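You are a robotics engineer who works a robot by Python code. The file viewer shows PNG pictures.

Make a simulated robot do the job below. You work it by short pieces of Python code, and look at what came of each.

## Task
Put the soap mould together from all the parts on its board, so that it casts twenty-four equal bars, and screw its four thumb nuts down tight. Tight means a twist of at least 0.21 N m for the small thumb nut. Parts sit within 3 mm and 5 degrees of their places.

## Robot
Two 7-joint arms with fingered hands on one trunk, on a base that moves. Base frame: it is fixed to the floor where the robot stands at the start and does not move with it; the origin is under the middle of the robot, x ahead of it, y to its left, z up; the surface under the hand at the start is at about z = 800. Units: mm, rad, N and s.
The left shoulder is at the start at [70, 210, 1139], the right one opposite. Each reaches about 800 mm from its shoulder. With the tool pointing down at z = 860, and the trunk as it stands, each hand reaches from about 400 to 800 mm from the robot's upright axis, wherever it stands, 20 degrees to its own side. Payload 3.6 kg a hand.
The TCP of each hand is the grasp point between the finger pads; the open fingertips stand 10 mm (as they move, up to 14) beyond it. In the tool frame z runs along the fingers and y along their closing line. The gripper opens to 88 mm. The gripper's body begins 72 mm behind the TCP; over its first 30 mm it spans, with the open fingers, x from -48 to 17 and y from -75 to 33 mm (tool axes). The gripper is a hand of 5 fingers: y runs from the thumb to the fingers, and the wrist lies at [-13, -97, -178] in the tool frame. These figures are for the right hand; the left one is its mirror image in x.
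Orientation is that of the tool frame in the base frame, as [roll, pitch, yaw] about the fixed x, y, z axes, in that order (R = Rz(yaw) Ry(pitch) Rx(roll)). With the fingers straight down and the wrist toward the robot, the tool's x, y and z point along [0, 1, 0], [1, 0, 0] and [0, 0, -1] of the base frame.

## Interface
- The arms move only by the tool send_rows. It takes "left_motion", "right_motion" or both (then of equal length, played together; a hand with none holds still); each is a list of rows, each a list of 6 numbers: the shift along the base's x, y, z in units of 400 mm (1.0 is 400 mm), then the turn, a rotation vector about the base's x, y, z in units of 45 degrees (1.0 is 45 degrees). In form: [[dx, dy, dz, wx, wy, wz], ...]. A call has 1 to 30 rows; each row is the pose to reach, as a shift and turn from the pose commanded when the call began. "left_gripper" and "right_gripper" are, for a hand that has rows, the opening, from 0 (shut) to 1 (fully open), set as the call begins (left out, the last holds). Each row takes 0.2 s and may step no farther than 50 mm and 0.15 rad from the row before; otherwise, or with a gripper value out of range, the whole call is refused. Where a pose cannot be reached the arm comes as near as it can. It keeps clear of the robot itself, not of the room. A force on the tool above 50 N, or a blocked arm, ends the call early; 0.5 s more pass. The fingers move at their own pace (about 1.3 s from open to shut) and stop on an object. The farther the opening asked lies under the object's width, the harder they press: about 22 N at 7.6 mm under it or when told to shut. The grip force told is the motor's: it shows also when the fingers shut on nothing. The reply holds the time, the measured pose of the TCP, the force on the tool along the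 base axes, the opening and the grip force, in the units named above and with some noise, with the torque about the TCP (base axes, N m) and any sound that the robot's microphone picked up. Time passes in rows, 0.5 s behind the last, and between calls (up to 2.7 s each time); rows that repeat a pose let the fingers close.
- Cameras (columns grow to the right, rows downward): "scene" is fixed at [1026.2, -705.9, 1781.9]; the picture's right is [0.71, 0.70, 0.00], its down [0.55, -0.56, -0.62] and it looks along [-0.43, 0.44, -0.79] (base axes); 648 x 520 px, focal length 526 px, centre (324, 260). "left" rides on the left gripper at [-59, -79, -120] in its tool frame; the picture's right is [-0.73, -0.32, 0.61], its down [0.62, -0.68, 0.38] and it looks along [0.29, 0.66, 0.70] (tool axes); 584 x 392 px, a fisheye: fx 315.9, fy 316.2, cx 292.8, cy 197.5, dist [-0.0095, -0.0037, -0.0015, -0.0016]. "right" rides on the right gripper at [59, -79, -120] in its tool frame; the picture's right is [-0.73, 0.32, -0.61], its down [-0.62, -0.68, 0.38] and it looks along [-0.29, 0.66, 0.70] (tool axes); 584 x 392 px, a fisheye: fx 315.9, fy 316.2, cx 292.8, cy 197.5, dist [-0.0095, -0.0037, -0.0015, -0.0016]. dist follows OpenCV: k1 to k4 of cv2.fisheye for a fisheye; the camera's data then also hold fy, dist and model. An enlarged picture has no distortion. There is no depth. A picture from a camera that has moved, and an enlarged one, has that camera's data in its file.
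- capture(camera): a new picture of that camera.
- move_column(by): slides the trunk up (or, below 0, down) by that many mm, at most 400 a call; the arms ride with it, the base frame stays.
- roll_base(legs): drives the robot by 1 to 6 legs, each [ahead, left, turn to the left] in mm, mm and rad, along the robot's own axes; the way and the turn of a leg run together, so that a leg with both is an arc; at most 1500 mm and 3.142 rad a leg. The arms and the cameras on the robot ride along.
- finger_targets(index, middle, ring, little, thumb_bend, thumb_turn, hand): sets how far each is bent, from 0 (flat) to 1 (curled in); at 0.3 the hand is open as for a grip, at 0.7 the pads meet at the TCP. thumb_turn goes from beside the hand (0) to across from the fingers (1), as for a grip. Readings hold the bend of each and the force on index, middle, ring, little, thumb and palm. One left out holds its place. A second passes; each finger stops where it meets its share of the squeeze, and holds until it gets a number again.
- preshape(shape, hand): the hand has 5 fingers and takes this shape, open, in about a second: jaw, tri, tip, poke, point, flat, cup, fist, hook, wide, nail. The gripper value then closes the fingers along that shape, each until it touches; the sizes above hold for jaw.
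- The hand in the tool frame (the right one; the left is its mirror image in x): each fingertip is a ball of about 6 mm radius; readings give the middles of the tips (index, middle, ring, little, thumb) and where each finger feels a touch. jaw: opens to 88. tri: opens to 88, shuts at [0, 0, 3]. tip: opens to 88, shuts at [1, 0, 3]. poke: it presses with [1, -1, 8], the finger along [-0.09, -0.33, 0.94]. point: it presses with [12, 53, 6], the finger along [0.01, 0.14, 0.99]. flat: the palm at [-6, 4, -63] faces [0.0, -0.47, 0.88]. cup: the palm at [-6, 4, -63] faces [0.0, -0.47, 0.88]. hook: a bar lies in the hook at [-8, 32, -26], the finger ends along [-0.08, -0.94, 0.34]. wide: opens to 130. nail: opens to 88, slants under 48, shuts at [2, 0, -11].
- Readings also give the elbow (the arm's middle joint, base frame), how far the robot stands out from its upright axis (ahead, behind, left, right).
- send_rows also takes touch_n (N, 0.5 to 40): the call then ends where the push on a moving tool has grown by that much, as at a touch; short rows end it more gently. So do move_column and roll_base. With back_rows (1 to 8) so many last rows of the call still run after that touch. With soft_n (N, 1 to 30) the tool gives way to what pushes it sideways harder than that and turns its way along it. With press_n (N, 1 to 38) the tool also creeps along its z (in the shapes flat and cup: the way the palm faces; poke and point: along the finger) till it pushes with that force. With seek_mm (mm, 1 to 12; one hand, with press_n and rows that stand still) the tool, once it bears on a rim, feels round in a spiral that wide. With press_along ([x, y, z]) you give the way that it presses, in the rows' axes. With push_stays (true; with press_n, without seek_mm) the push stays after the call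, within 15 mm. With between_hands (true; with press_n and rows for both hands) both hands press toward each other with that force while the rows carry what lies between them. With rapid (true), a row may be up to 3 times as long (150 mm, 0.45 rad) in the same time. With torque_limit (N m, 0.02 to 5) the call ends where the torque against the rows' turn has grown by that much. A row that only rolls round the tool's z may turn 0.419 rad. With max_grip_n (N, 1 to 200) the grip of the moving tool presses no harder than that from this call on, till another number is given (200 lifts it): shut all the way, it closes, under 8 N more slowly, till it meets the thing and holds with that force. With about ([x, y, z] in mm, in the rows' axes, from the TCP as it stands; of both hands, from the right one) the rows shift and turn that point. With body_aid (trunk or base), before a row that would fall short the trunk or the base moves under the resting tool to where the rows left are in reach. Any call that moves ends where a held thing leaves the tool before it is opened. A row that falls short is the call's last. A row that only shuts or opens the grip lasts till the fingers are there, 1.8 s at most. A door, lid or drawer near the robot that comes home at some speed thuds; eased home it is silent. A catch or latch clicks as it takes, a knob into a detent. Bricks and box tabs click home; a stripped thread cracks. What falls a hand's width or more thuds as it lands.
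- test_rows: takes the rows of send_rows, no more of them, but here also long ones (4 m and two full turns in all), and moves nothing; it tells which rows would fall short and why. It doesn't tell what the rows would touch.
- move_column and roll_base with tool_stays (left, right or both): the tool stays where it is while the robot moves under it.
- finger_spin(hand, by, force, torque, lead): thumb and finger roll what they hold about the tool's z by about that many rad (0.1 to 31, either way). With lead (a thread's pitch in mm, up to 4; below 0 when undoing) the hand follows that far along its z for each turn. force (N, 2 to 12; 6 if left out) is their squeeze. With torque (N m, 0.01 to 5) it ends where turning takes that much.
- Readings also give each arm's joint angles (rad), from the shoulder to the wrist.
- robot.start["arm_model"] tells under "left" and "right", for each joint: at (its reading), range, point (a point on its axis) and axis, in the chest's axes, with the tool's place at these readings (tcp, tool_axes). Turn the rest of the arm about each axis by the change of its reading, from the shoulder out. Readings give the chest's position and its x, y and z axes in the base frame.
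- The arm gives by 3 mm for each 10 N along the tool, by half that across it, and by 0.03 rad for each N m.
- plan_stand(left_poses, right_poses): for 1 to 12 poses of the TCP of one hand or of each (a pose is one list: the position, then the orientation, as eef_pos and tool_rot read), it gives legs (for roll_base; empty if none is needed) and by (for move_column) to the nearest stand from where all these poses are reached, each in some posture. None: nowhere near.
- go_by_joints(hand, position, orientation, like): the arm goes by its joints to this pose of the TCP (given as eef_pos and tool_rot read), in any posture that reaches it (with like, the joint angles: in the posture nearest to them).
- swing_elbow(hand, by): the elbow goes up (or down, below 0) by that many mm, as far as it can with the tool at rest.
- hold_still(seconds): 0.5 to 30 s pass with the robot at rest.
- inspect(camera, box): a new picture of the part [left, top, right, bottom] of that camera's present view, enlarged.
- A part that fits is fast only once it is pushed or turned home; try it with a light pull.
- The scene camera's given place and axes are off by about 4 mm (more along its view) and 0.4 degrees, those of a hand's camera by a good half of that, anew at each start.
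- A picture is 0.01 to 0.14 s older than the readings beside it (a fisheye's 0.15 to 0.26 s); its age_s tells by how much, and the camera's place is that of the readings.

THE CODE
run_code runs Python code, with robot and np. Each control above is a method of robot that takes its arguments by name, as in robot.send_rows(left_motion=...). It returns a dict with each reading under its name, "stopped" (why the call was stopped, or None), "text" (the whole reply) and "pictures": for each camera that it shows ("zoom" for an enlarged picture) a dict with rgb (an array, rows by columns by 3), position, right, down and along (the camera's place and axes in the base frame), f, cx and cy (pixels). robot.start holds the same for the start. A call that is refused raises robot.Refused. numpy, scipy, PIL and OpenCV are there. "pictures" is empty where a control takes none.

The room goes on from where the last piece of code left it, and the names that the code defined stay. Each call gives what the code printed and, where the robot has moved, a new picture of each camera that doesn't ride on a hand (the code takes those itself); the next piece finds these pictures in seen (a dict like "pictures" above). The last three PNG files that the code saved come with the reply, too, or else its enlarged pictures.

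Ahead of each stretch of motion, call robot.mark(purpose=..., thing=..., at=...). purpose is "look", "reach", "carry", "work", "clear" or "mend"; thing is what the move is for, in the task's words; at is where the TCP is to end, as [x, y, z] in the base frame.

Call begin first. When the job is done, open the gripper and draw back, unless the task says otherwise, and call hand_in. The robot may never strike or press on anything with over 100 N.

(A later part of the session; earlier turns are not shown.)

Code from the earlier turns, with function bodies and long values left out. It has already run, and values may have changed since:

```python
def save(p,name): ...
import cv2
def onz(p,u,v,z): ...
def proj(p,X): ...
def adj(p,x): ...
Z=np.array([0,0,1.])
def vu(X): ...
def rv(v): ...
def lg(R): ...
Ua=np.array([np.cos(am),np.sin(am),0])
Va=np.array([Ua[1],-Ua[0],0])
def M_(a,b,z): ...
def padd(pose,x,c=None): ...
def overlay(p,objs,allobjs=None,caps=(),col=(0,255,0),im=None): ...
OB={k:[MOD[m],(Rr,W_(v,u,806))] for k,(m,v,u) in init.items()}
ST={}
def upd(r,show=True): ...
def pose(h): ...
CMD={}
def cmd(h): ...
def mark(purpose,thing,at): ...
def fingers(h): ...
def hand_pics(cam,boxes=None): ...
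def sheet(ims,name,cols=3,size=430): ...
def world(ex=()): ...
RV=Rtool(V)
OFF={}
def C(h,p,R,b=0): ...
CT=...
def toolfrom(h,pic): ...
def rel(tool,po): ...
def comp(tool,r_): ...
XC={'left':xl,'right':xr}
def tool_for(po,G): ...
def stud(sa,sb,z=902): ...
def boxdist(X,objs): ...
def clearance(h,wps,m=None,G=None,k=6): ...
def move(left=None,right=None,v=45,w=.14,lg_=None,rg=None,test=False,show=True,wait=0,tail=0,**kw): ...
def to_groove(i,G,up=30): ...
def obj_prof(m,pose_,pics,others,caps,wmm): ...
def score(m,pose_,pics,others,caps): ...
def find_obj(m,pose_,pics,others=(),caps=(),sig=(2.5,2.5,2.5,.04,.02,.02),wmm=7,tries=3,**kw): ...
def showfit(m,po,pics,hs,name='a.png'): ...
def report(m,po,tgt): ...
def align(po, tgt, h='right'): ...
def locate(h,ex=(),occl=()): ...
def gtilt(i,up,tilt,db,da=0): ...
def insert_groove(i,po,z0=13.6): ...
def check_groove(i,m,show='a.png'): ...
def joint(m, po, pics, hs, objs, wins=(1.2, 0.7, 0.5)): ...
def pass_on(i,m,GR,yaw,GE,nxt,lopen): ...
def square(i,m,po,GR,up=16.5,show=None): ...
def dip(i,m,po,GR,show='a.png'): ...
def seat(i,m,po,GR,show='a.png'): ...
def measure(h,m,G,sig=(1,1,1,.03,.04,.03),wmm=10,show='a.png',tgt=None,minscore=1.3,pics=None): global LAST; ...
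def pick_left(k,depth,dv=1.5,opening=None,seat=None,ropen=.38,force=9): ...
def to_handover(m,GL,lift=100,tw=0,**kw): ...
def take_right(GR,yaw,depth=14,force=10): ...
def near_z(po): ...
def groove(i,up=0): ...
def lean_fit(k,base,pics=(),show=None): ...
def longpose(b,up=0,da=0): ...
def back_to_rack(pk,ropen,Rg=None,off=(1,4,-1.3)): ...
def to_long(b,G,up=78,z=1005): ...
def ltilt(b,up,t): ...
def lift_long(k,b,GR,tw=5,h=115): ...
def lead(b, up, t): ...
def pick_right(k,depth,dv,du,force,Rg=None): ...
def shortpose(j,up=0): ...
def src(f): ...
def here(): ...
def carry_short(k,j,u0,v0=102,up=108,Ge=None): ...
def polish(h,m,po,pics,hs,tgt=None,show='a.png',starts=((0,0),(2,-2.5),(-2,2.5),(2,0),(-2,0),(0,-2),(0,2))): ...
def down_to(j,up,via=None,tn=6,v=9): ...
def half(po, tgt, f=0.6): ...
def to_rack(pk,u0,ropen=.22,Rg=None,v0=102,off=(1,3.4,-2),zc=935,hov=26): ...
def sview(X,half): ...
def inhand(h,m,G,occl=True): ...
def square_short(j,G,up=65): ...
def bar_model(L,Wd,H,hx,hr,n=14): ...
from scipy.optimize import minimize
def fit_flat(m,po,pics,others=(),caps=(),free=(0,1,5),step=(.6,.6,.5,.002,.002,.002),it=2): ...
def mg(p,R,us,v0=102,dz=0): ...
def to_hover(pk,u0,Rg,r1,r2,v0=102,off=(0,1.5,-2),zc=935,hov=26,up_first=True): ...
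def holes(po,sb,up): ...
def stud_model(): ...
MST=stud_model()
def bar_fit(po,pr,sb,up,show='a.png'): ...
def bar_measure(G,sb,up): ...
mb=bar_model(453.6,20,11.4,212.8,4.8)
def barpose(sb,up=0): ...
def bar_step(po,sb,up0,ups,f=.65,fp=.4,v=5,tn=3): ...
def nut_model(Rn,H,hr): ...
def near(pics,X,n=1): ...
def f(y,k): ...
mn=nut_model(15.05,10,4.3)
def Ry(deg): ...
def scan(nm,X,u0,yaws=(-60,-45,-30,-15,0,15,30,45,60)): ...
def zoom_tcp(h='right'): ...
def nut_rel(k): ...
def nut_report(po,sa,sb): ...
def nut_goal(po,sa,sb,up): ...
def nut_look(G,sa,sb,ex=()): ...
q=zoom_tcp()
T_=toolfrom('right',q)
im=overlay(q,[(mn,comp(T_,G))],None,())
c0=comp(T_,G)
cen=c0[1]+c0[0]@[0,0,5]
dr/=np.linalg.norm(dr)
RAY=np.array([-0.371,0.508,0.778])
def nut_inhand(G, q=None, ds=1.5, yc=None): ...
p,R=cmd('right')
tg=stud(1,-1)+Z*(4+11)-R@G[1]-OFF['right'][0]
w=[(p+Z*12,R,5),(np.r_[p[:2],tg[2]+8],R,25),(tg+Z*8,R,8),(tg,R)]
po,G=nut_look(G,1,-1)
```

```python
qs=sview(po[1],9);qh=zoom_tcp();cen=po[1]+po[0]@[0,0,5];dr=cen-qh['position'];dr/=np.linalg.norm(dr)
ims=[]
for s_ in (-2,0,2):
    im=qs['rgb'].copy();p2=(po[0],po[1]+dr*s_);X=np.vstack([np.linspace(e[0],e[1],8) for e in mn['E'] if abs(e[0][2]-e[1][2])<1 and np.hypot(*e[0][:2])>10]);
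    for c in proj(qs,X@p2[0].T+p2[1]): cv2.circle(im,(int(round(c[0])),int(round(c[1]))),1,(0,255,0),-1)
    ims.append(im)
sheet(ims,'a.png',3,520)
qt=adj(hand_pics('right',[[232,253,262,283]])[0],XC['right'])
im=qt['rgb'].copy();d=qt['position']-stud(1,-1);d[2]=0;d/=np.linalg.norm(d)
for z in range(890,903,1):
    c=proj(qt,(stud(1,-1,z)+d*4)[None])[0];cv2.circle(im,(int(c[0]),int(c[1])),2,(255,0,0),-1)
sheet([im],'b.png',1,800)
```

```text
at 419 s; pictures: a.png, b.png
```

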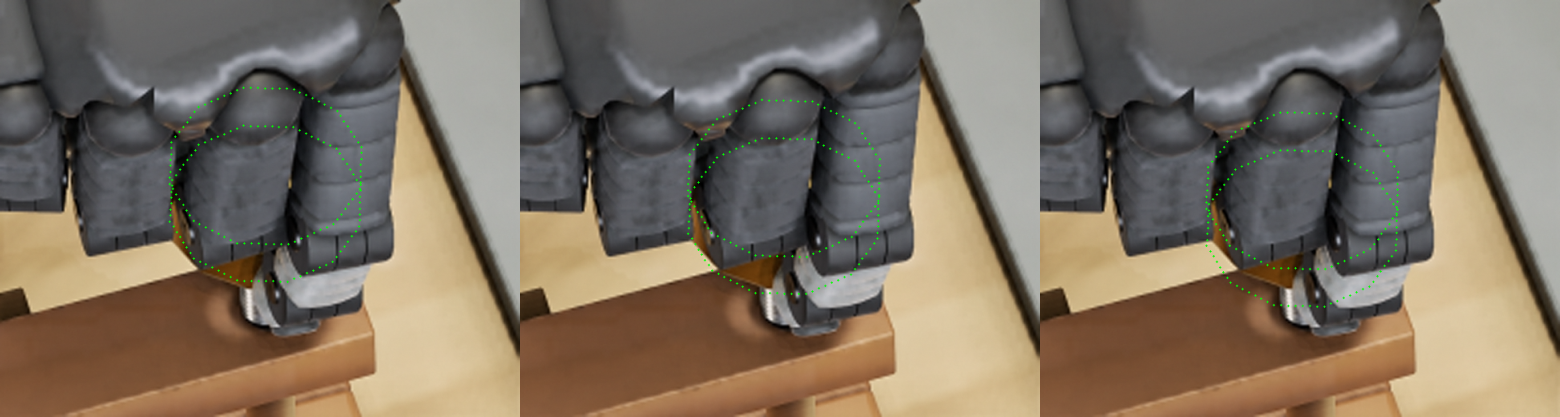

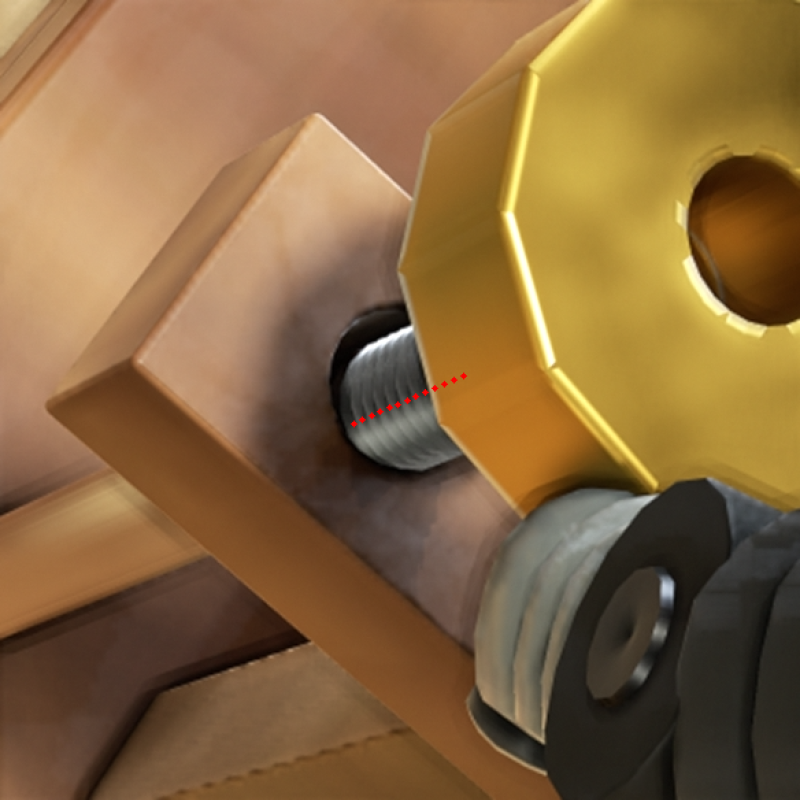

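```python
po=(po[0],po[1]-dr*1.1);G=(G[0],G[1]-RAY*1.1);nut_report(po,1,-1)
def nut_down(po,sa,sb,up=-4,ft=.6,tn=2,v=3,f=1):
    ax=po[0][:,2];w_=np.cross(ax,Z)*ft;Rn=rv(w_)@po[0];foot=po[1]-ax*4;d=foot-stud(sa,sb);rest=np.r_[d[:2]*(1-f),0]
    goal=lambda u_:(Rn,stud(sa,sb)+rest+Z*u_+Rn[:,2]*4)
    w=[align(po,goal(min(d[2]-1,4)))+(1,),align(po,goal(up))]
    r=move(right=w,v=v,tail=1,show=False,touch_n=tn);print(r['stopped'],ST['right_force'],ST['right_wrist_torque'],vu(pose('right')[0]));fingers('right');return r
r=nut_down(po,1,-1)
po,G=nut_look(G,1,-1)
```

```text
collar foot from stud top (a,b,z) [ 0.428 -0.636 10.217] tilt (a,b) [ 1.79  -0.772]
None [1.1, -0.6, -0.3] [-0.02, -0.04, 0.01] [675.078 -23.935 911.1  ]
right [[1.1, 17.0, 3.8], [-7.4, -1.8, -50.0], [-21.0, -3.8, -55.1], [-31.8, -5.5, -58.8], [-0.4, -18.9, 3.2]] [6.1, 0.0, 0.0, 0.0, 5.3, 0.0] [0.59, 1.0, 1.0, 1.0, 0.6, 1.0]
cam n 854 med 0.08 [-1.41, 0.01, -3.4] [-0.18, -0.1, 0.29]
right true vu [674.053 -22.878 908.013] off [-1.088  1.097 -3.814] [-0.351 -0.169 -0.072]
nut score 2.53 head centre in hand [ 3.034 -0.013  1.666] tilt deg (x,y) [ 1.84  -0.787] spin -11.3
collar foot from stud top (a,b,z) [ 0.015 -0.781 -4.607] tilt (a,b) [ 0.932 -0.717]
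at 421 s; pictures: scene, a.png
```

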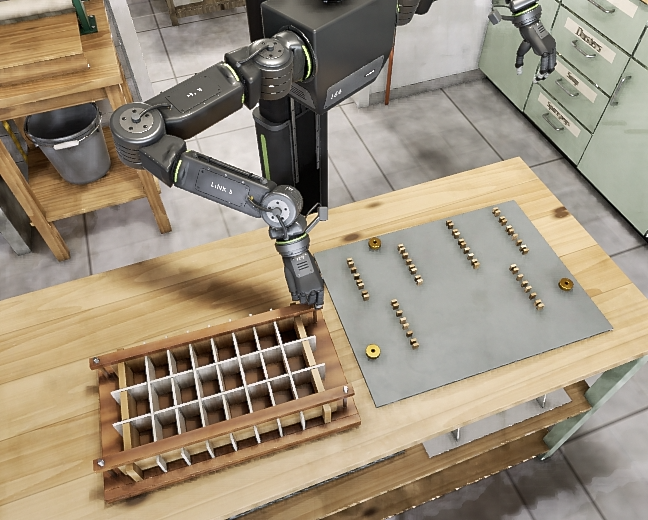

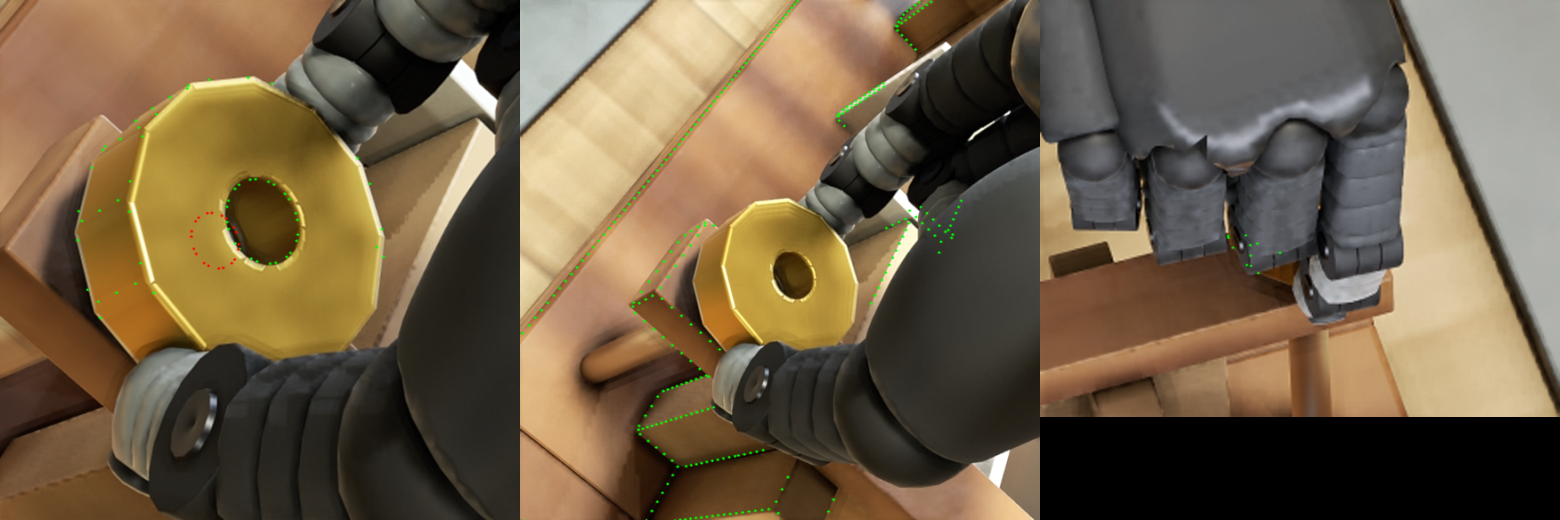

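```python
p,R=cmd('right');r=move(right=[(p-Z*6,R)],v=1.5,tail=1,show=False,touch_n=2.5);print(r['stopped'],ST['right_force'],ST['right_wrist_torque'],vu(pose('right')[0]));fingers('right')
print([l for l in r['text'].split('\n') if 'sound' in l or 'heard' in l or 'click' in l])
po,G=nut_look(G,1,-1)
```

```text
stopped in row 5 (right hand): the force on the tool changed by as much as was asked; the commanded pose now lies on the row's line, as far along as the tool got [-0.1, -2.7, 0.3] [0.01, 0.02, -0.01] [676.555 -24.424 908.7  ]
right [[0.2, 16.6, 2.5], [-7.4, -1.8, -50.0], [-21.0, -3.8, -55.1], [-31.8, -5.5, -58.8], [0.6, -18.7, 2.4]] [8.3, 0.0, 0.0, 0.0, 7.6, 0.1] [0.6, 1.0, 1.0, 1.0, 0.59, 1.0]
[]
cam n 865 med 0.08 [0.4, 1.59, -1.93] [-0.07, -0.21, 0.18]
right true vu [674.445 -22.679 906.198] off [-1.101  2.507 -2.502] [-0.063 -0.195  0.274]
nut score 2.55 head centre in hand [2.5   0.158 1.308] tilt deg (x,y) [ 0.672 -1.869] spin -11.0
collar foot from stud top (a,b,z) [-0.1   -0.014 -6.071] tilt (a,b) [-0.321 -1.671]
at 423 s; pictures: scene, a.png
```

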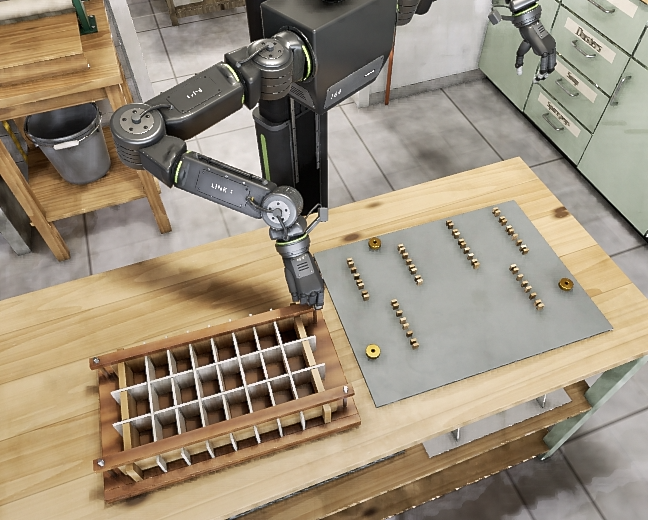

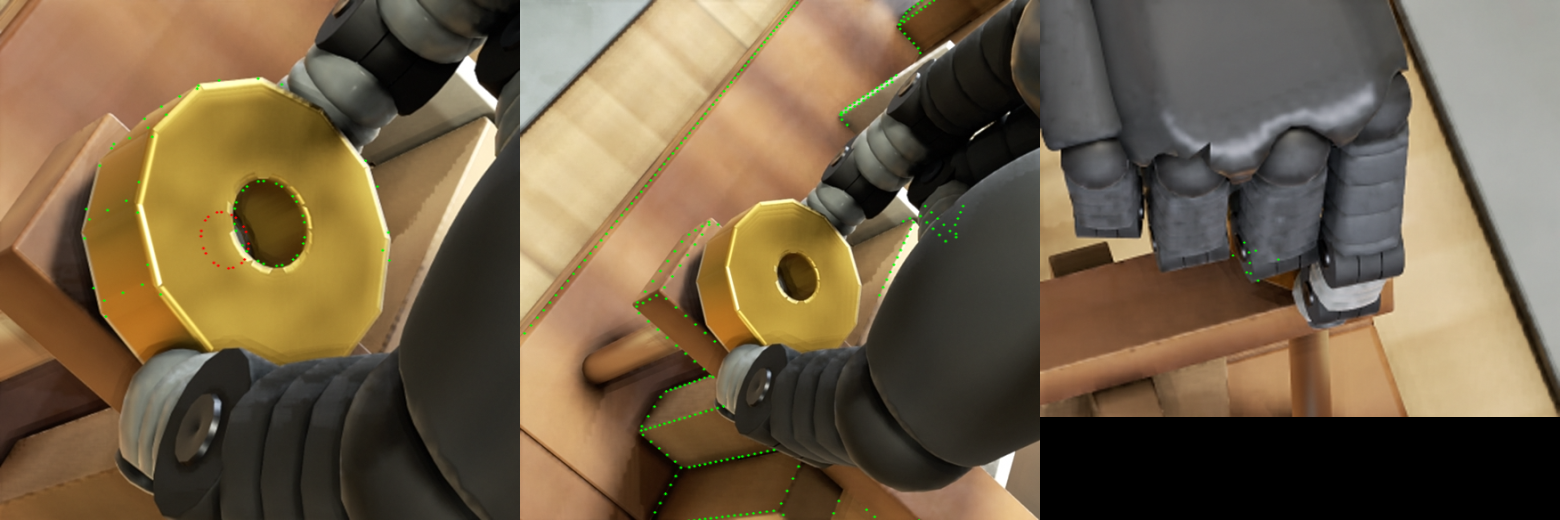

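```python
mark('work','thumb nut screwed down',stud(1,-1,902))
def spin(by,force=6,torque=None,lead=1.25):
    kw={} if torque is None else dict(torque=torque)
    t0=ST['time_s'];z0=pose('right')[0][2]
    r=robot.finger_spin(hand='right',by=by,force=force,lead=lead,**kw);CMD.pop('right',None);ST.update({k:v for k,v in r.items() if k not in('pictures','text')})
    print([l for l in r['text'].split('\n') if not l.startswith(('left_','right_','trunk','robot x','stands','chest'))]);print('dt %.1f dz %.1f'%(ST['time_s']-t0,pose('right')[0][2]-z0),ST['right_force'],ST['right_wrist_torque'],ST['right_width'],vu(pose('right')[0]));fingers('right');return r
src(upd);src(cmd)
r=spin(12.6,6,.1)
po,G=nut_look(G,1,-1)
```

```text
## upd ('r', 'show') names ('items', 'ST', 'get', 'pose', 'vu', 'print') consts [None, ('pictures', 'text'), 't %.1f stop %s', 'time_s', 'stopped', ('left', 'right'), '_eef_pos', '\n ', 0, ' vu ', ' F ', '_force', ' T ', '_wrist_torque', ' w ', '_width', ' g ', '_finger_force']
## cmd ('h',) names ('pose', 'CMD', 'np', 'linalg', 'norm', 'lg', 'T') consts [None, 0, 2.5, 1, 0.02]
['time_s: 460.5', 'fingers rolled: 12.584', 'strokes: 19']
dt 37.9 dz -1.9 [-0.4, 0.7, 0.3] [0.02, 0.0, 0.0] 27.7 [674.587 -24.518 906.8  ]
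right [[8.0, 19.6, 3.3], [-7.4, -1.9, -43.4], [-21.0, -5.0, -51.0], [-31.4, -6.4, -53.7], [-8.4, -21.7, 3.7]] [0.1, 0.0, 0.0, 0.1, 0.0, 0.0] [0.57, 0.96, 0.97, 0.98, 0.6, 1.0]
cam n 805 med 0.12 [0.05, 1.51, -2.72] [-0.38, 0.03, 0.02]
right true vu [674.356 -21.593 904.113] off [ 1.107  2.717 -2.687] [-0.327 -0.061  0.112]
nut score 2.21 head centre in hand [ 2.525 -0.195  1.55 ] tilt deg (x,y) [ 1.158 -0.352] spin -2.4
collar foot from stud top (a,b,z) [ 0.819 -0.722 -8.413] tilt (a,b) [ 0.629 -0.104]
at 461 s; pictures: scene, a.png
```

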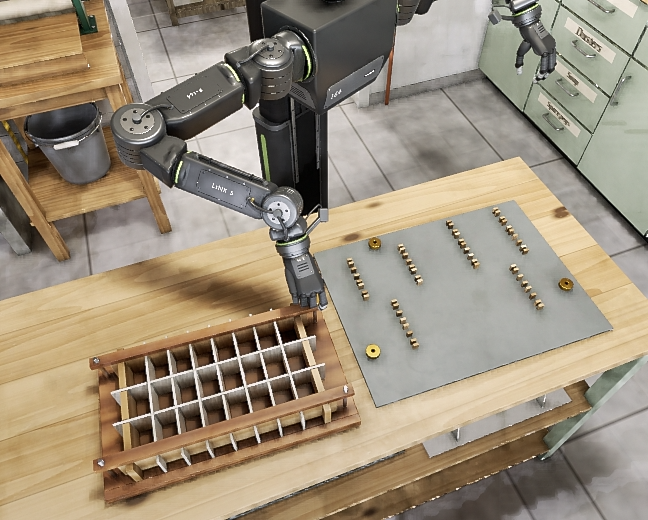

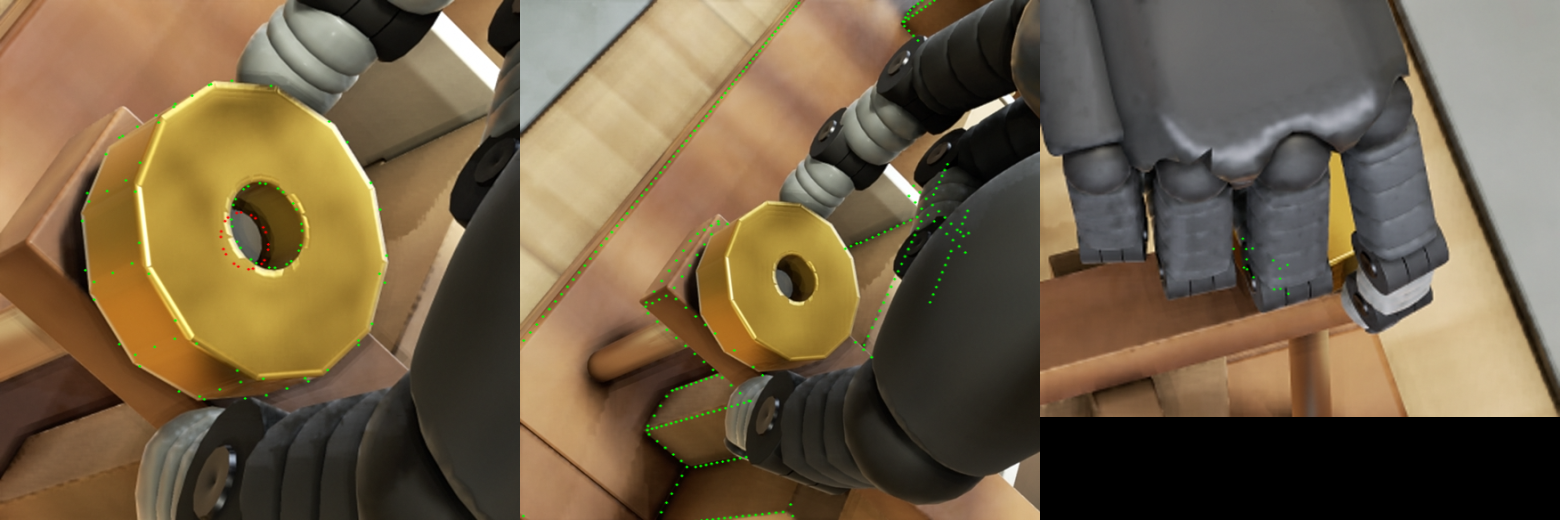

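```python
def nut_on(sa,sb,pics,show='a.png',zs=np.arange(892,901,.5)):
    mk=lambda z,a_,dx=0,dy=0:(rv([0,0,np.radians(a_)]),stud(sa,sb,z)+[dx,dy,0])
    s,z,a_=max((score(mn,mk(z,a_),pics,(),'auto'),z,a_) for z in zs for a_ in range(0,30,5))
    r=minimize(lambda y:-score(mn,mk(z+y[0]*.4,a_+y[1]*2.5),pics,(),'auto'),[0,0],method='Nelder-Mead',options=dict(initial_simplex=[[0,0],[1,0],[0,1]],xatol=.03,fatol=5e-4));z+=r.x[0]*.4;a_+=r.x[1]*2.5
    print('nut on stud',(sa,sb),'collar foot z %.2f'%(z-4),'angle %.1f'%(a_%30),'score %.2f'%-r.fun);po=mk(z,a_)
    if show: sheet([overlay(q,[(mn,po)],None,'auto') for q in pics],show,len(pics),600)
    return po
def bar_lift(sb):
    # height of the bar's two ends from the scene camera
    t=barpose(sb,0);out=[]
    for x in (1,-1):
        q=sview(t[1]+t[0]@np.array([200*x,0,0]),18)
        best=max((score(mb,(t[0],t[1]+Z*dz+Ua*da+Va*db),[q],(),'auto'),dz,da,db) for dz in np.arange(-1,6.1,.5) for da in (-.7,0,.7) for db in (-.7,0,.7));out.append(np.round(best,2).tolist())
    print('bar',sb,'left/right end (score,dz,da,db)',out)
def check(sa,sb):
    TR,pr=locate('right',occl=[(mn,(np.eye(3),stud(sa,sb,896)))]);po=nut_on(sa,sb,[zoom_tcp()]);G=rel(TR,po);print('head centre in hand',G[1]+G[0]@[0,0,5]);return po
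pn=check(1,-1);bar_lift(-1)
```

```text
cam n 817 med 0.11 [0.15, 1.47, -2.58] [-0.36, 0.06, 0.02]
right true vu [674.391 -21.583 904.204] off [ 1.143  2.71  -2.596] [-0.31  -0.031  0.11 ]
nut on stud (1, -1) collar foot z 892.20 angle 29.9 score 1.82
head centre in hand [1.516 0.42  3.019]
bar -1 left/right end (score,dz,da,db) [[1.24, 1.5, 0.7, 0.7], [1.81, 0.5, 0.7, 0.0]]
at 461 s; pictures: a.png
```

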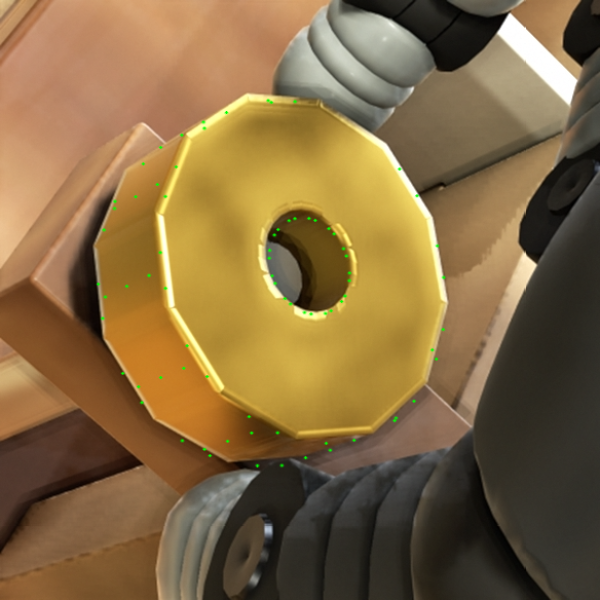

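```python
r=spin(19,6,.1)
pn=check(1,-1);bar_lift(-1)
```

```text
['time_s: 532.2', 'fingers rolled: 14.713', 'strokes: 24', 'stopped: the twist at the wrist rose to the torque asked for']
dt 71.7 dz -3.9 [0.4, -0.2, -0.3] [0.02, 0.03, 0.01] 34.7 [674.183 -23.937 902.9  ]
right [[-0.7, 23.4, 2.7], [-8.1, -3.0, -39.0], [-20.9, -6.7, -46.1], [-30.7, -6.6, -51.8], [-0.1, -23.8, 3.4]] [0.0, 0.0, 0.0, 0.0, 0.0, 0.0] [0.54, 0.93, 0.95, 0.96, 0.55, 1.0]
cam n 544 med 0.11 [-1.94, 1.07, -3.58] [-0.44, -0.3, 0.26]
right true vu [673.584 -21.552 899.961] off [ 0.536  2.401 -2.939] [-0.371 -0.47   0.219]
nut on stud (1, -1) collar foot z 889.28 angle 11.7 score 2.10
head centre in hand [0.601 1.769 1.7  ]
bar -1 left/right end (score,dz,da,db) [[1.03, 4.5, -0.7, -0.7], [0.33, -1.0, 0.0, 0.7]]
at 532 s; pictures: scene, a.png
```

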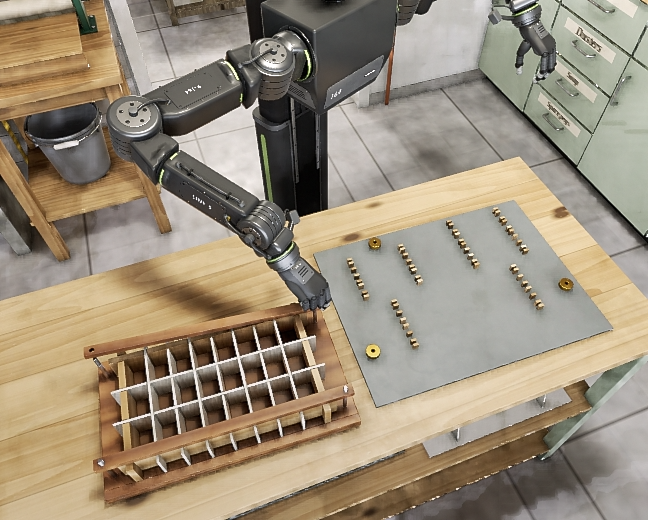

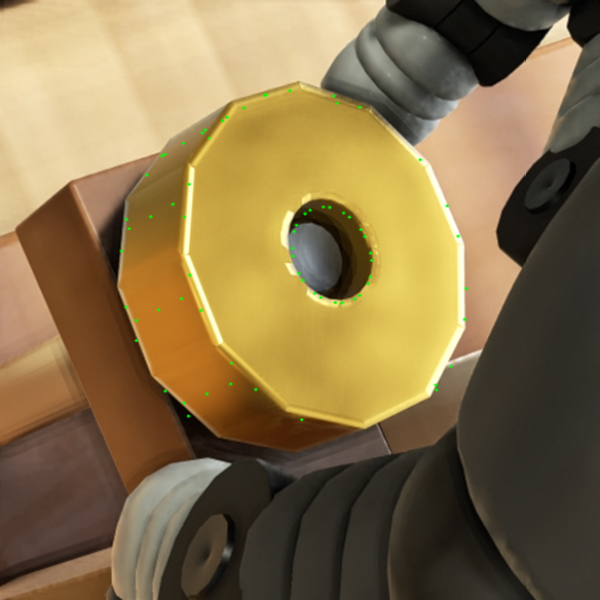

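```python
q1=sview(M_(0,-97,890),130);q2=sview(stud(1,-1,890),25);q3=sview(stud(-1,-1,900),28)
save(q1,'a.png');sheet([q3['rgb'],q2['rgb']],'b.png',2,648);save(robot.capture(camera='right')['pictures']['right'],'c.png')
print(np.degrees(lg(pose('right')[1]@RV.T)),ST['right_joint angles'])
```

```text
[ 1.298  0.005 35.239] [1.192, 1.731, -1.499, 2.009, 1.379, -0.634, 0.222]
at 532 s; pictures: a.png, b.png, c.png
```

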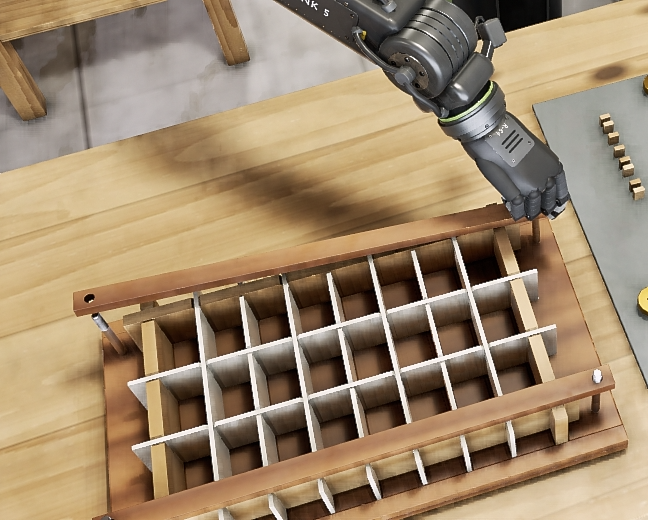

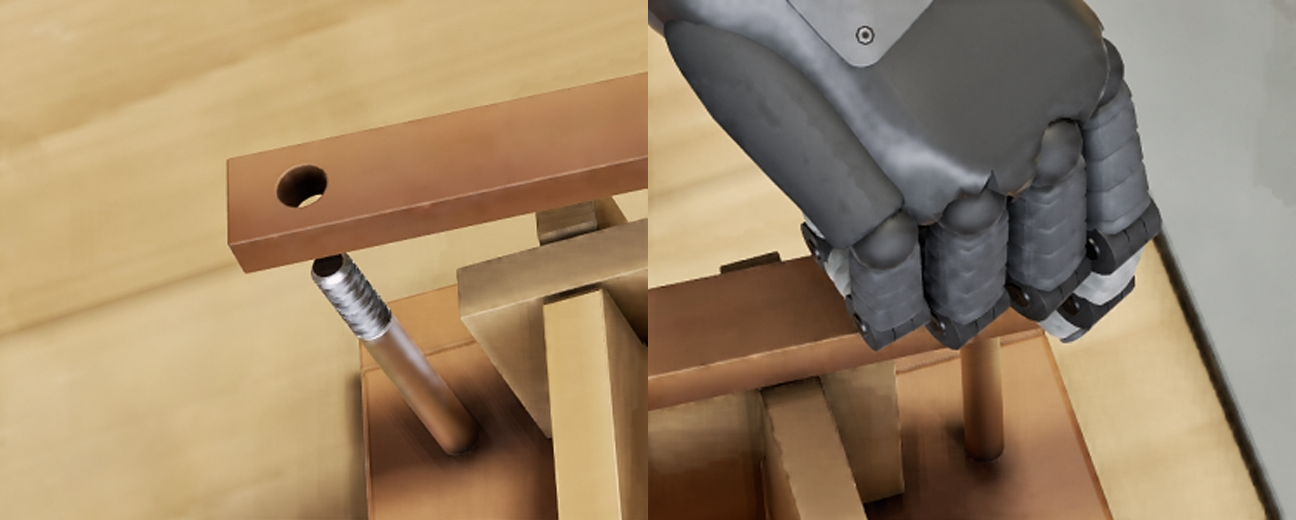

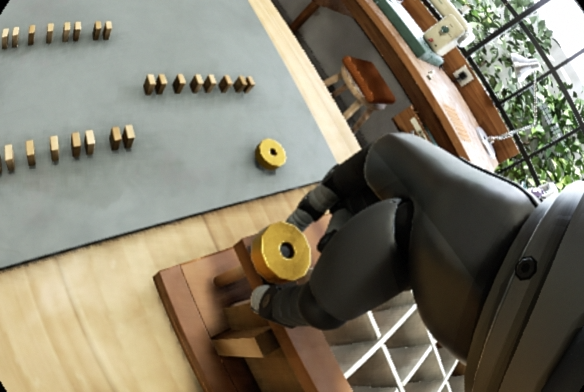

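```python
def bar_tilt(sb,sa=1,show='a.png',y0=None):
    t=barpose(sb,0);piv=M_(194.8*sa,97.3*sb,878.3);hole=stud(sa,sb,884)
    qs=[sview(t[1]+t[0]@np.array([x*sa,0,0])+Z*(200-x)*.05,20) for x in (-205,-70,60,170)]
    def mk(y):
        po=padd(t,np.r_[0,0,0,Va*y[0]*sa*-1/400],piv)
        if (po[1]-t[1])[2]*y[0]<0: po=padd(t,np.r_[0,0,0,Va*y[0]*sa/400],piv)
        po=padd(po,np.r_[Ua*y[2]+Va*y[3],Z*y[1]/425],hole);return padd(po,np.r_[0,0,0,po[0][:,0]*y[4]*.02],po[1])
    best=max((score(mb,mk([h_,l_,0,0,0]),qs,(),'auto'),h_,l_) for h_ in range(0,50,2) for l_ in range(-20,21,1)) if y0 is None else (0,)+tuple(y0)
    y=np.array([best[1],best[2],0,0,0.])
    for _ in range(3):
        r=minimize(lambda y:-score(mb,mk(y),qs,(),'auto')+.02*(y[2]**2+y[3]**2+y[4]**2),y,method='Nelder-Mead',options=dict(initial_simplex=np.vstack([y,y+np.diag([1.5,1,.5,.5,.5])]),xatol=.03,fatol=5e-4,maxfev=400));y=r.x
    po=mk(y);print(y,-r.fun);holes(po,sb,0)
    if show: sheet([overlay(q,[(mb,po)],None,'auto') for q in qs],show,2,620)
    return po
pb=bar_tilt(-1)
```

```text
[ 10.885 -18.774   0.812  -0.718   0.079] 1.868275498078348
holes off (a,b,z): left [ 0.811 -0.718 -0.493] right [  1.383 -19.505  11.088] roll 0.13
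at 532 s; pictures: a.png
```

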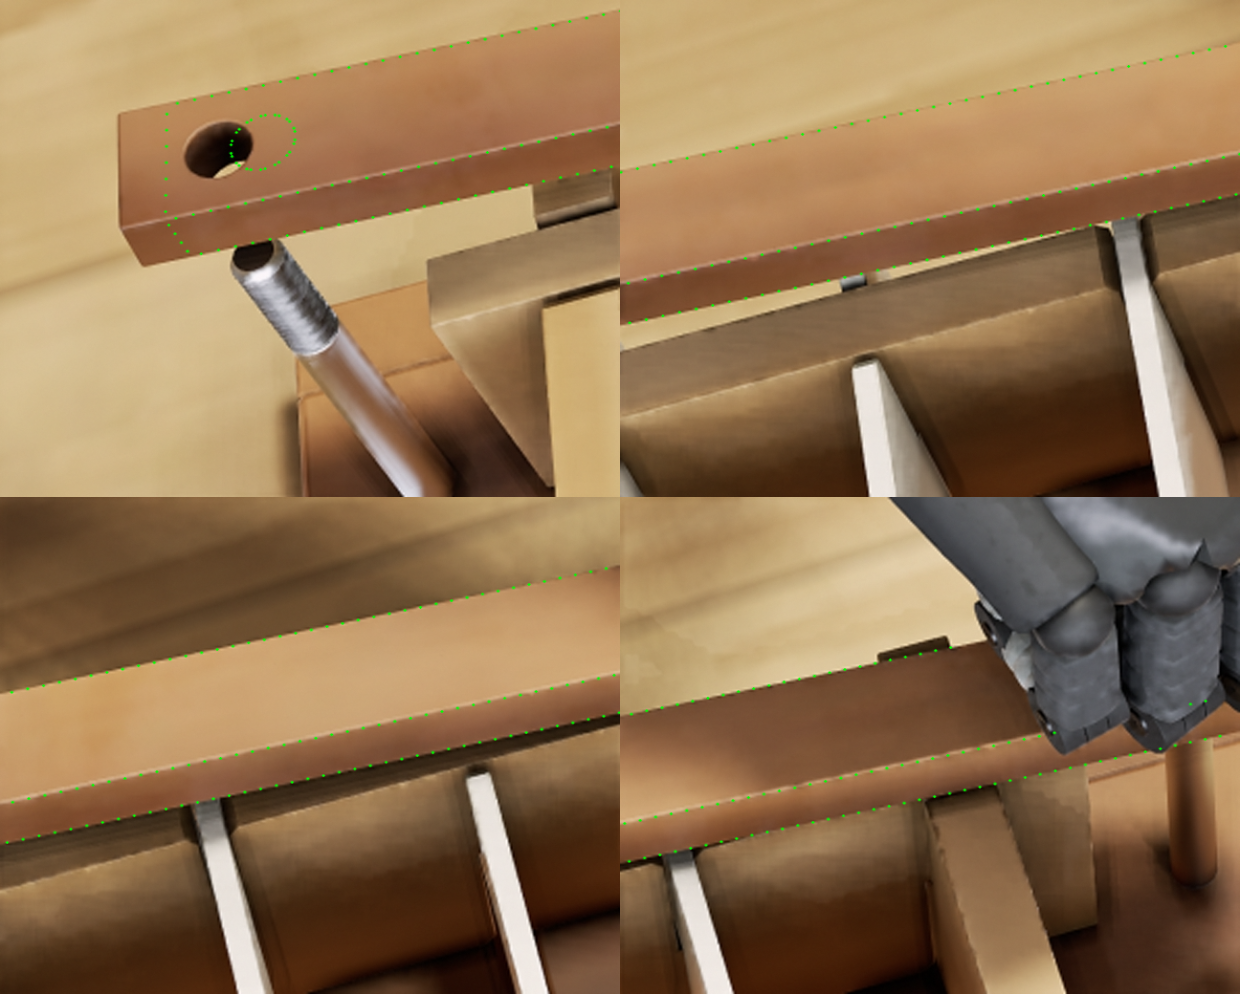

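```python
t=barpose(-1,0);q=sview(t[1]+t[0]@np.array([-205,0,0])+Z*405*.05,20)
for z in range(900,935,4):
    X=onz(q,218*648/620,149*648/620,z);d=X-stud(-1,-1,z);print(z-11.7-878.5,np.array([Ua,Va])@d,'length %.1f'%np.linalg.norm(X-stud(1,-1,889)))
pb=bar_tilt(-1,y0=(29,-7))
```

```text
9.799999999999955 [ -5.119 -20.928] length 431.4
13.799999999999955 [ -3.828 -18.289] length 430.1
17.799999999999955 [ -2.537 -15.65 ] length 428.8
21.799999999999955 [ -1.246 -13.011] length 427.7
25.799999999999955 [  0.044 -10.372] length 426.5
29.799999999999955 [ 1.335 -7.733] length 425.5
33.799999999999955 [ 2.626 -5.094] length 424.5
37.799999999999955 [ 3.917 -2.455] length 423.5
41.799999999999955 [5.208 0.184] length 422.6
[30.993 -5.308 -0.301 -1.301 -0.04 ] 2.246276546433942
holes off (a,b,z): left [-0.34  -1.301 -1.402] right [ 0.97  -6.6   31.542] roll -0.02
at 532 s; pictures: a.png
```

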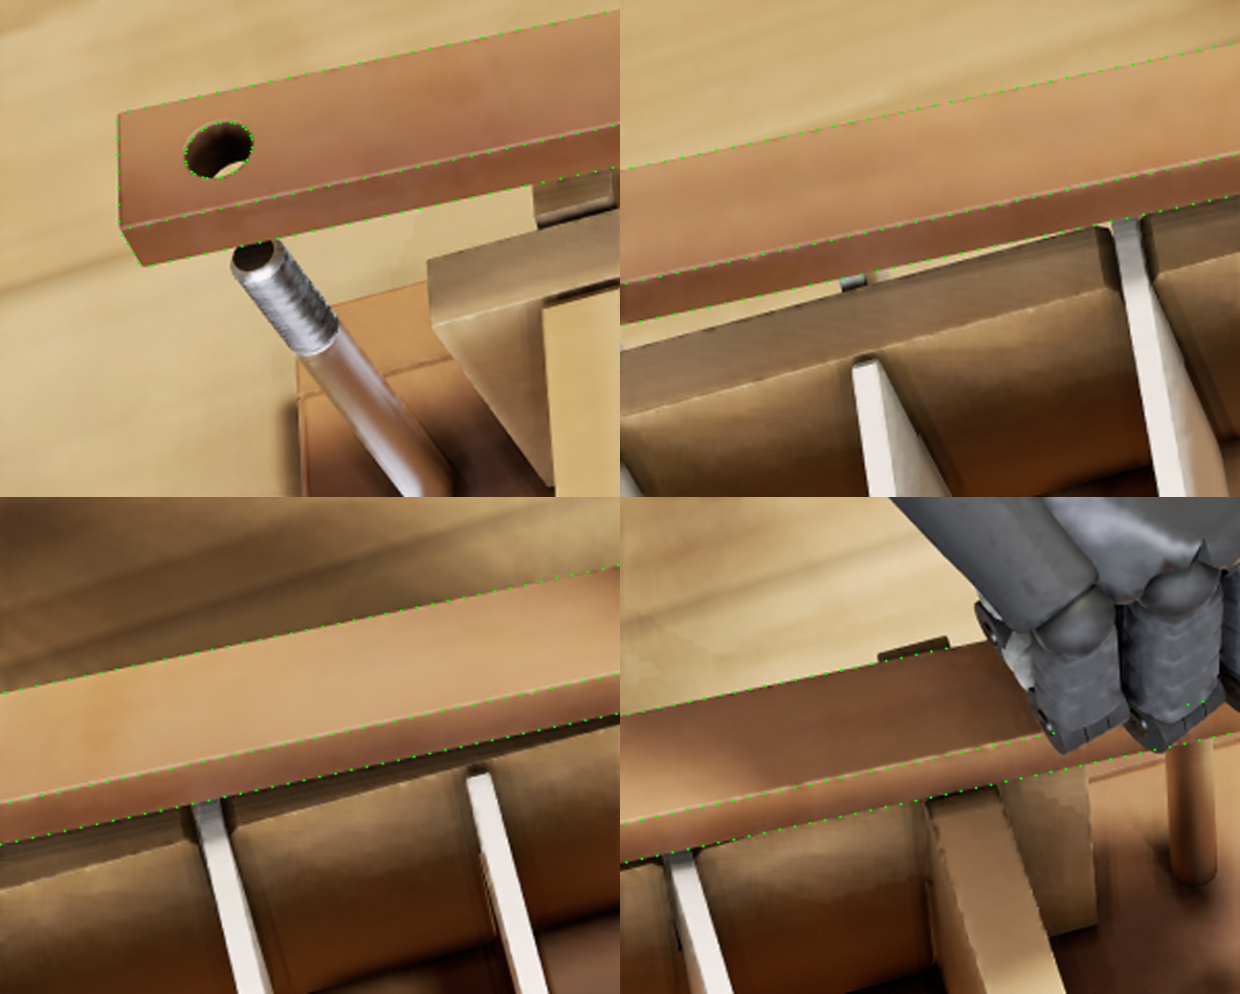

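```python
mark('mend','thumb nut backed off so the bar comes down',stud(1,-1,902))
Rg=Ry(5);c=C('right',stud(1,-1,889.3+9+3)-Rg@np.array([.8,.2,0]),Rg)
r=move(right=[c],v=10,w=.14,show=False);print(r['stopped'],ST['right_force'],ST['right_finger forces'])
r=spin(-3.2,10,None,-1.25)
pb=bar_tilt(-1,y0=(24,-6),show='b.png')
pn=check(1,-1)
```

```text
None [-0.5, 0.3, 0.1] [0.0, 0.0, 0.0, 0.0, 0.0, 0.1]
['time_s: 580.6', 'fingers rolled: -3.194', 'strokes: 6']
dt 46.7 dz 1.9 [-0.3, 0.3, -0.7] [-0.02, -0.01, 0.02] 32.1 [674.8   -19.598 905.3  ]
right [[-0.3, 22.0, 3.8], [-8.2, -3.7, -40.1], [-21.0, -6.5, -47.9], [-29.8, -6.9, -51.7], [-0.5, -24.0, 1.7]] [0.0, 0.0, 0.0, 0.0, 0.1, 0.0] [0.54, 0.93, 0.95, 0.96, 0.54, 1.0]
[  5.343 -12.688   0.642   0.114  -0.795] 2.0911460364639933
holes off (a,b,z): left [ 0.644  0.114 -0.242] right [  0.871 -12.589   5.443] roll -0.90
cam n 902 med 0.13 [-1.54, 0.46, -2.37] [-0.08, -0.2, 0.17]
right true vu [674.568 -18.636 902.307] off [ 0.225  0.964 -2.993] [-0.082 -0.202  0.211]
nut on stud (1, -1) collar foot z 891.47 angle 14.3 score 2.20
head centre in hand [-0.643 -1.229  1.831]
at 581 s; pictures: scene, b.png, a.png
```

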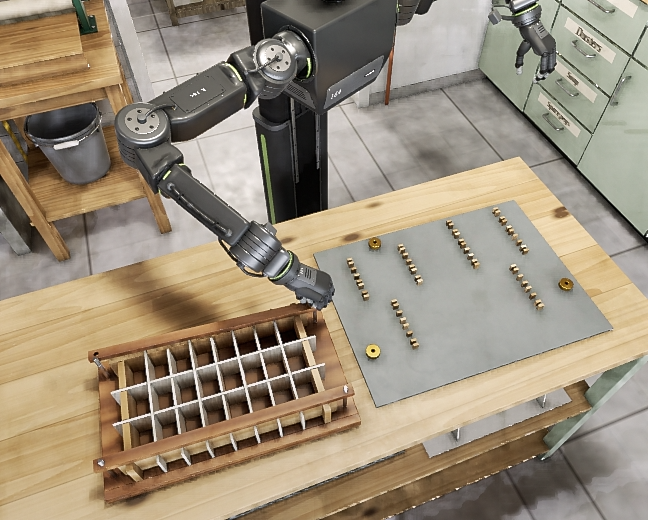

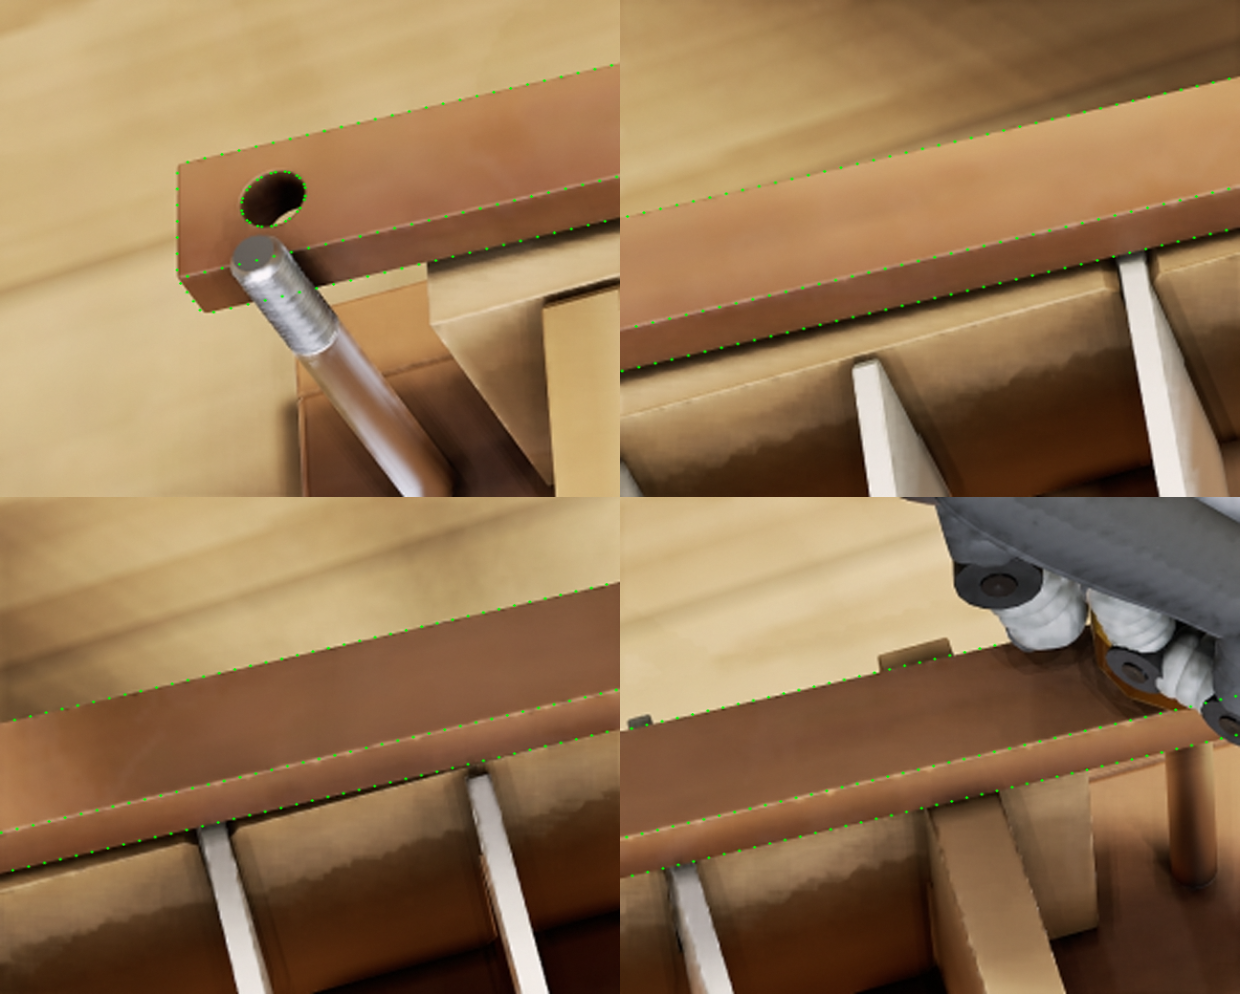

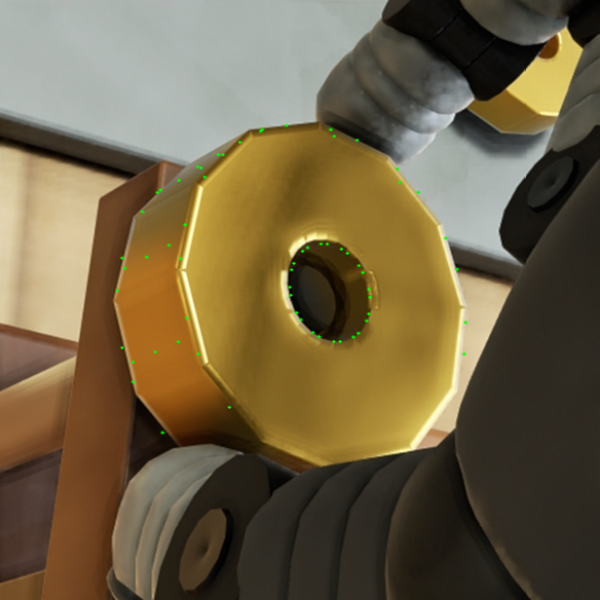

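```python
print(np.degrees(lg(pose('right')[1]@RV.T)),ST['right_joint angles'])
Rg=Ry(0);OFF['right']=(np.array([.6,1.8,-2.8]),np.eye(3));c=C('right',stud(1,-1,890.1+9+3)-Rg@np.array([.6,0,0]),Rg)
r=move(right=[c],v=10,w=.14,show=False);print(r['stopped'],ST['right_force'],ST['right_finger forces'])
r=spin(-2.0,6,None,-1.25)
print(np.degrees(lg(pose('right')[1]@RV.T)))
pb=bar_tilt(-1,y0=(1,-14),show='b.png')
pn=check(1,-1)
```

```text
[ 0.878  0.325 67.095] [0.888, 1.655, -1.178, 1.791, 2.042, -0.778, -0.813]
None [0.8, -0.3, 0.5] [0.0, 0.1, 0.0, 0.0, 0.0, 0.1]
['time_s: 610.1', 'fingers rolled: -2.007', 'strokes: 4']
dt 26.8 dz -0.2 [0.1, 0.1, -0.3] [0.01, 0.0, -0.01] 34.4 [675.743 -21.251 904.8  ]
right [[-0.1, 24.9, 4.1], [-7.4, -4.2, -40.1], [-21.5, -6.5, -46.6], [-31.0, -7.1, -52.8], [-0.4, -24.2, 1.2]] [0.0, 0.0, 0.0, 0.0, 0.1, 0.1] [0.53, 0.93, 0.95, 0.97, 0.54, 1.0]
[-0.003  0.333 54.432]
[  1.08  -13.206   0.42    0.094  -0.23 ] 1.8498034626467168
holes off (a,b,z): left [ 0.42   0.094 -0.049] right [  0.627 -13.129   1.101] roll -0.26
cam n 843 med 0.10 [-0.53, 0.98, -2.69] [-0.06, -0.03, 0.28]
right true vu [675.033 -20.669 902.604] off [-0.373  0.838 -2.196] [0.088 0.023 0.322]
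nut on stud (1, -1) collar foot z 891.98 angle 19.9 score 2.50
head centre in hand [0.676 0.334 1.623]
at 610 s; pictures: scene, b.png, a.png
```

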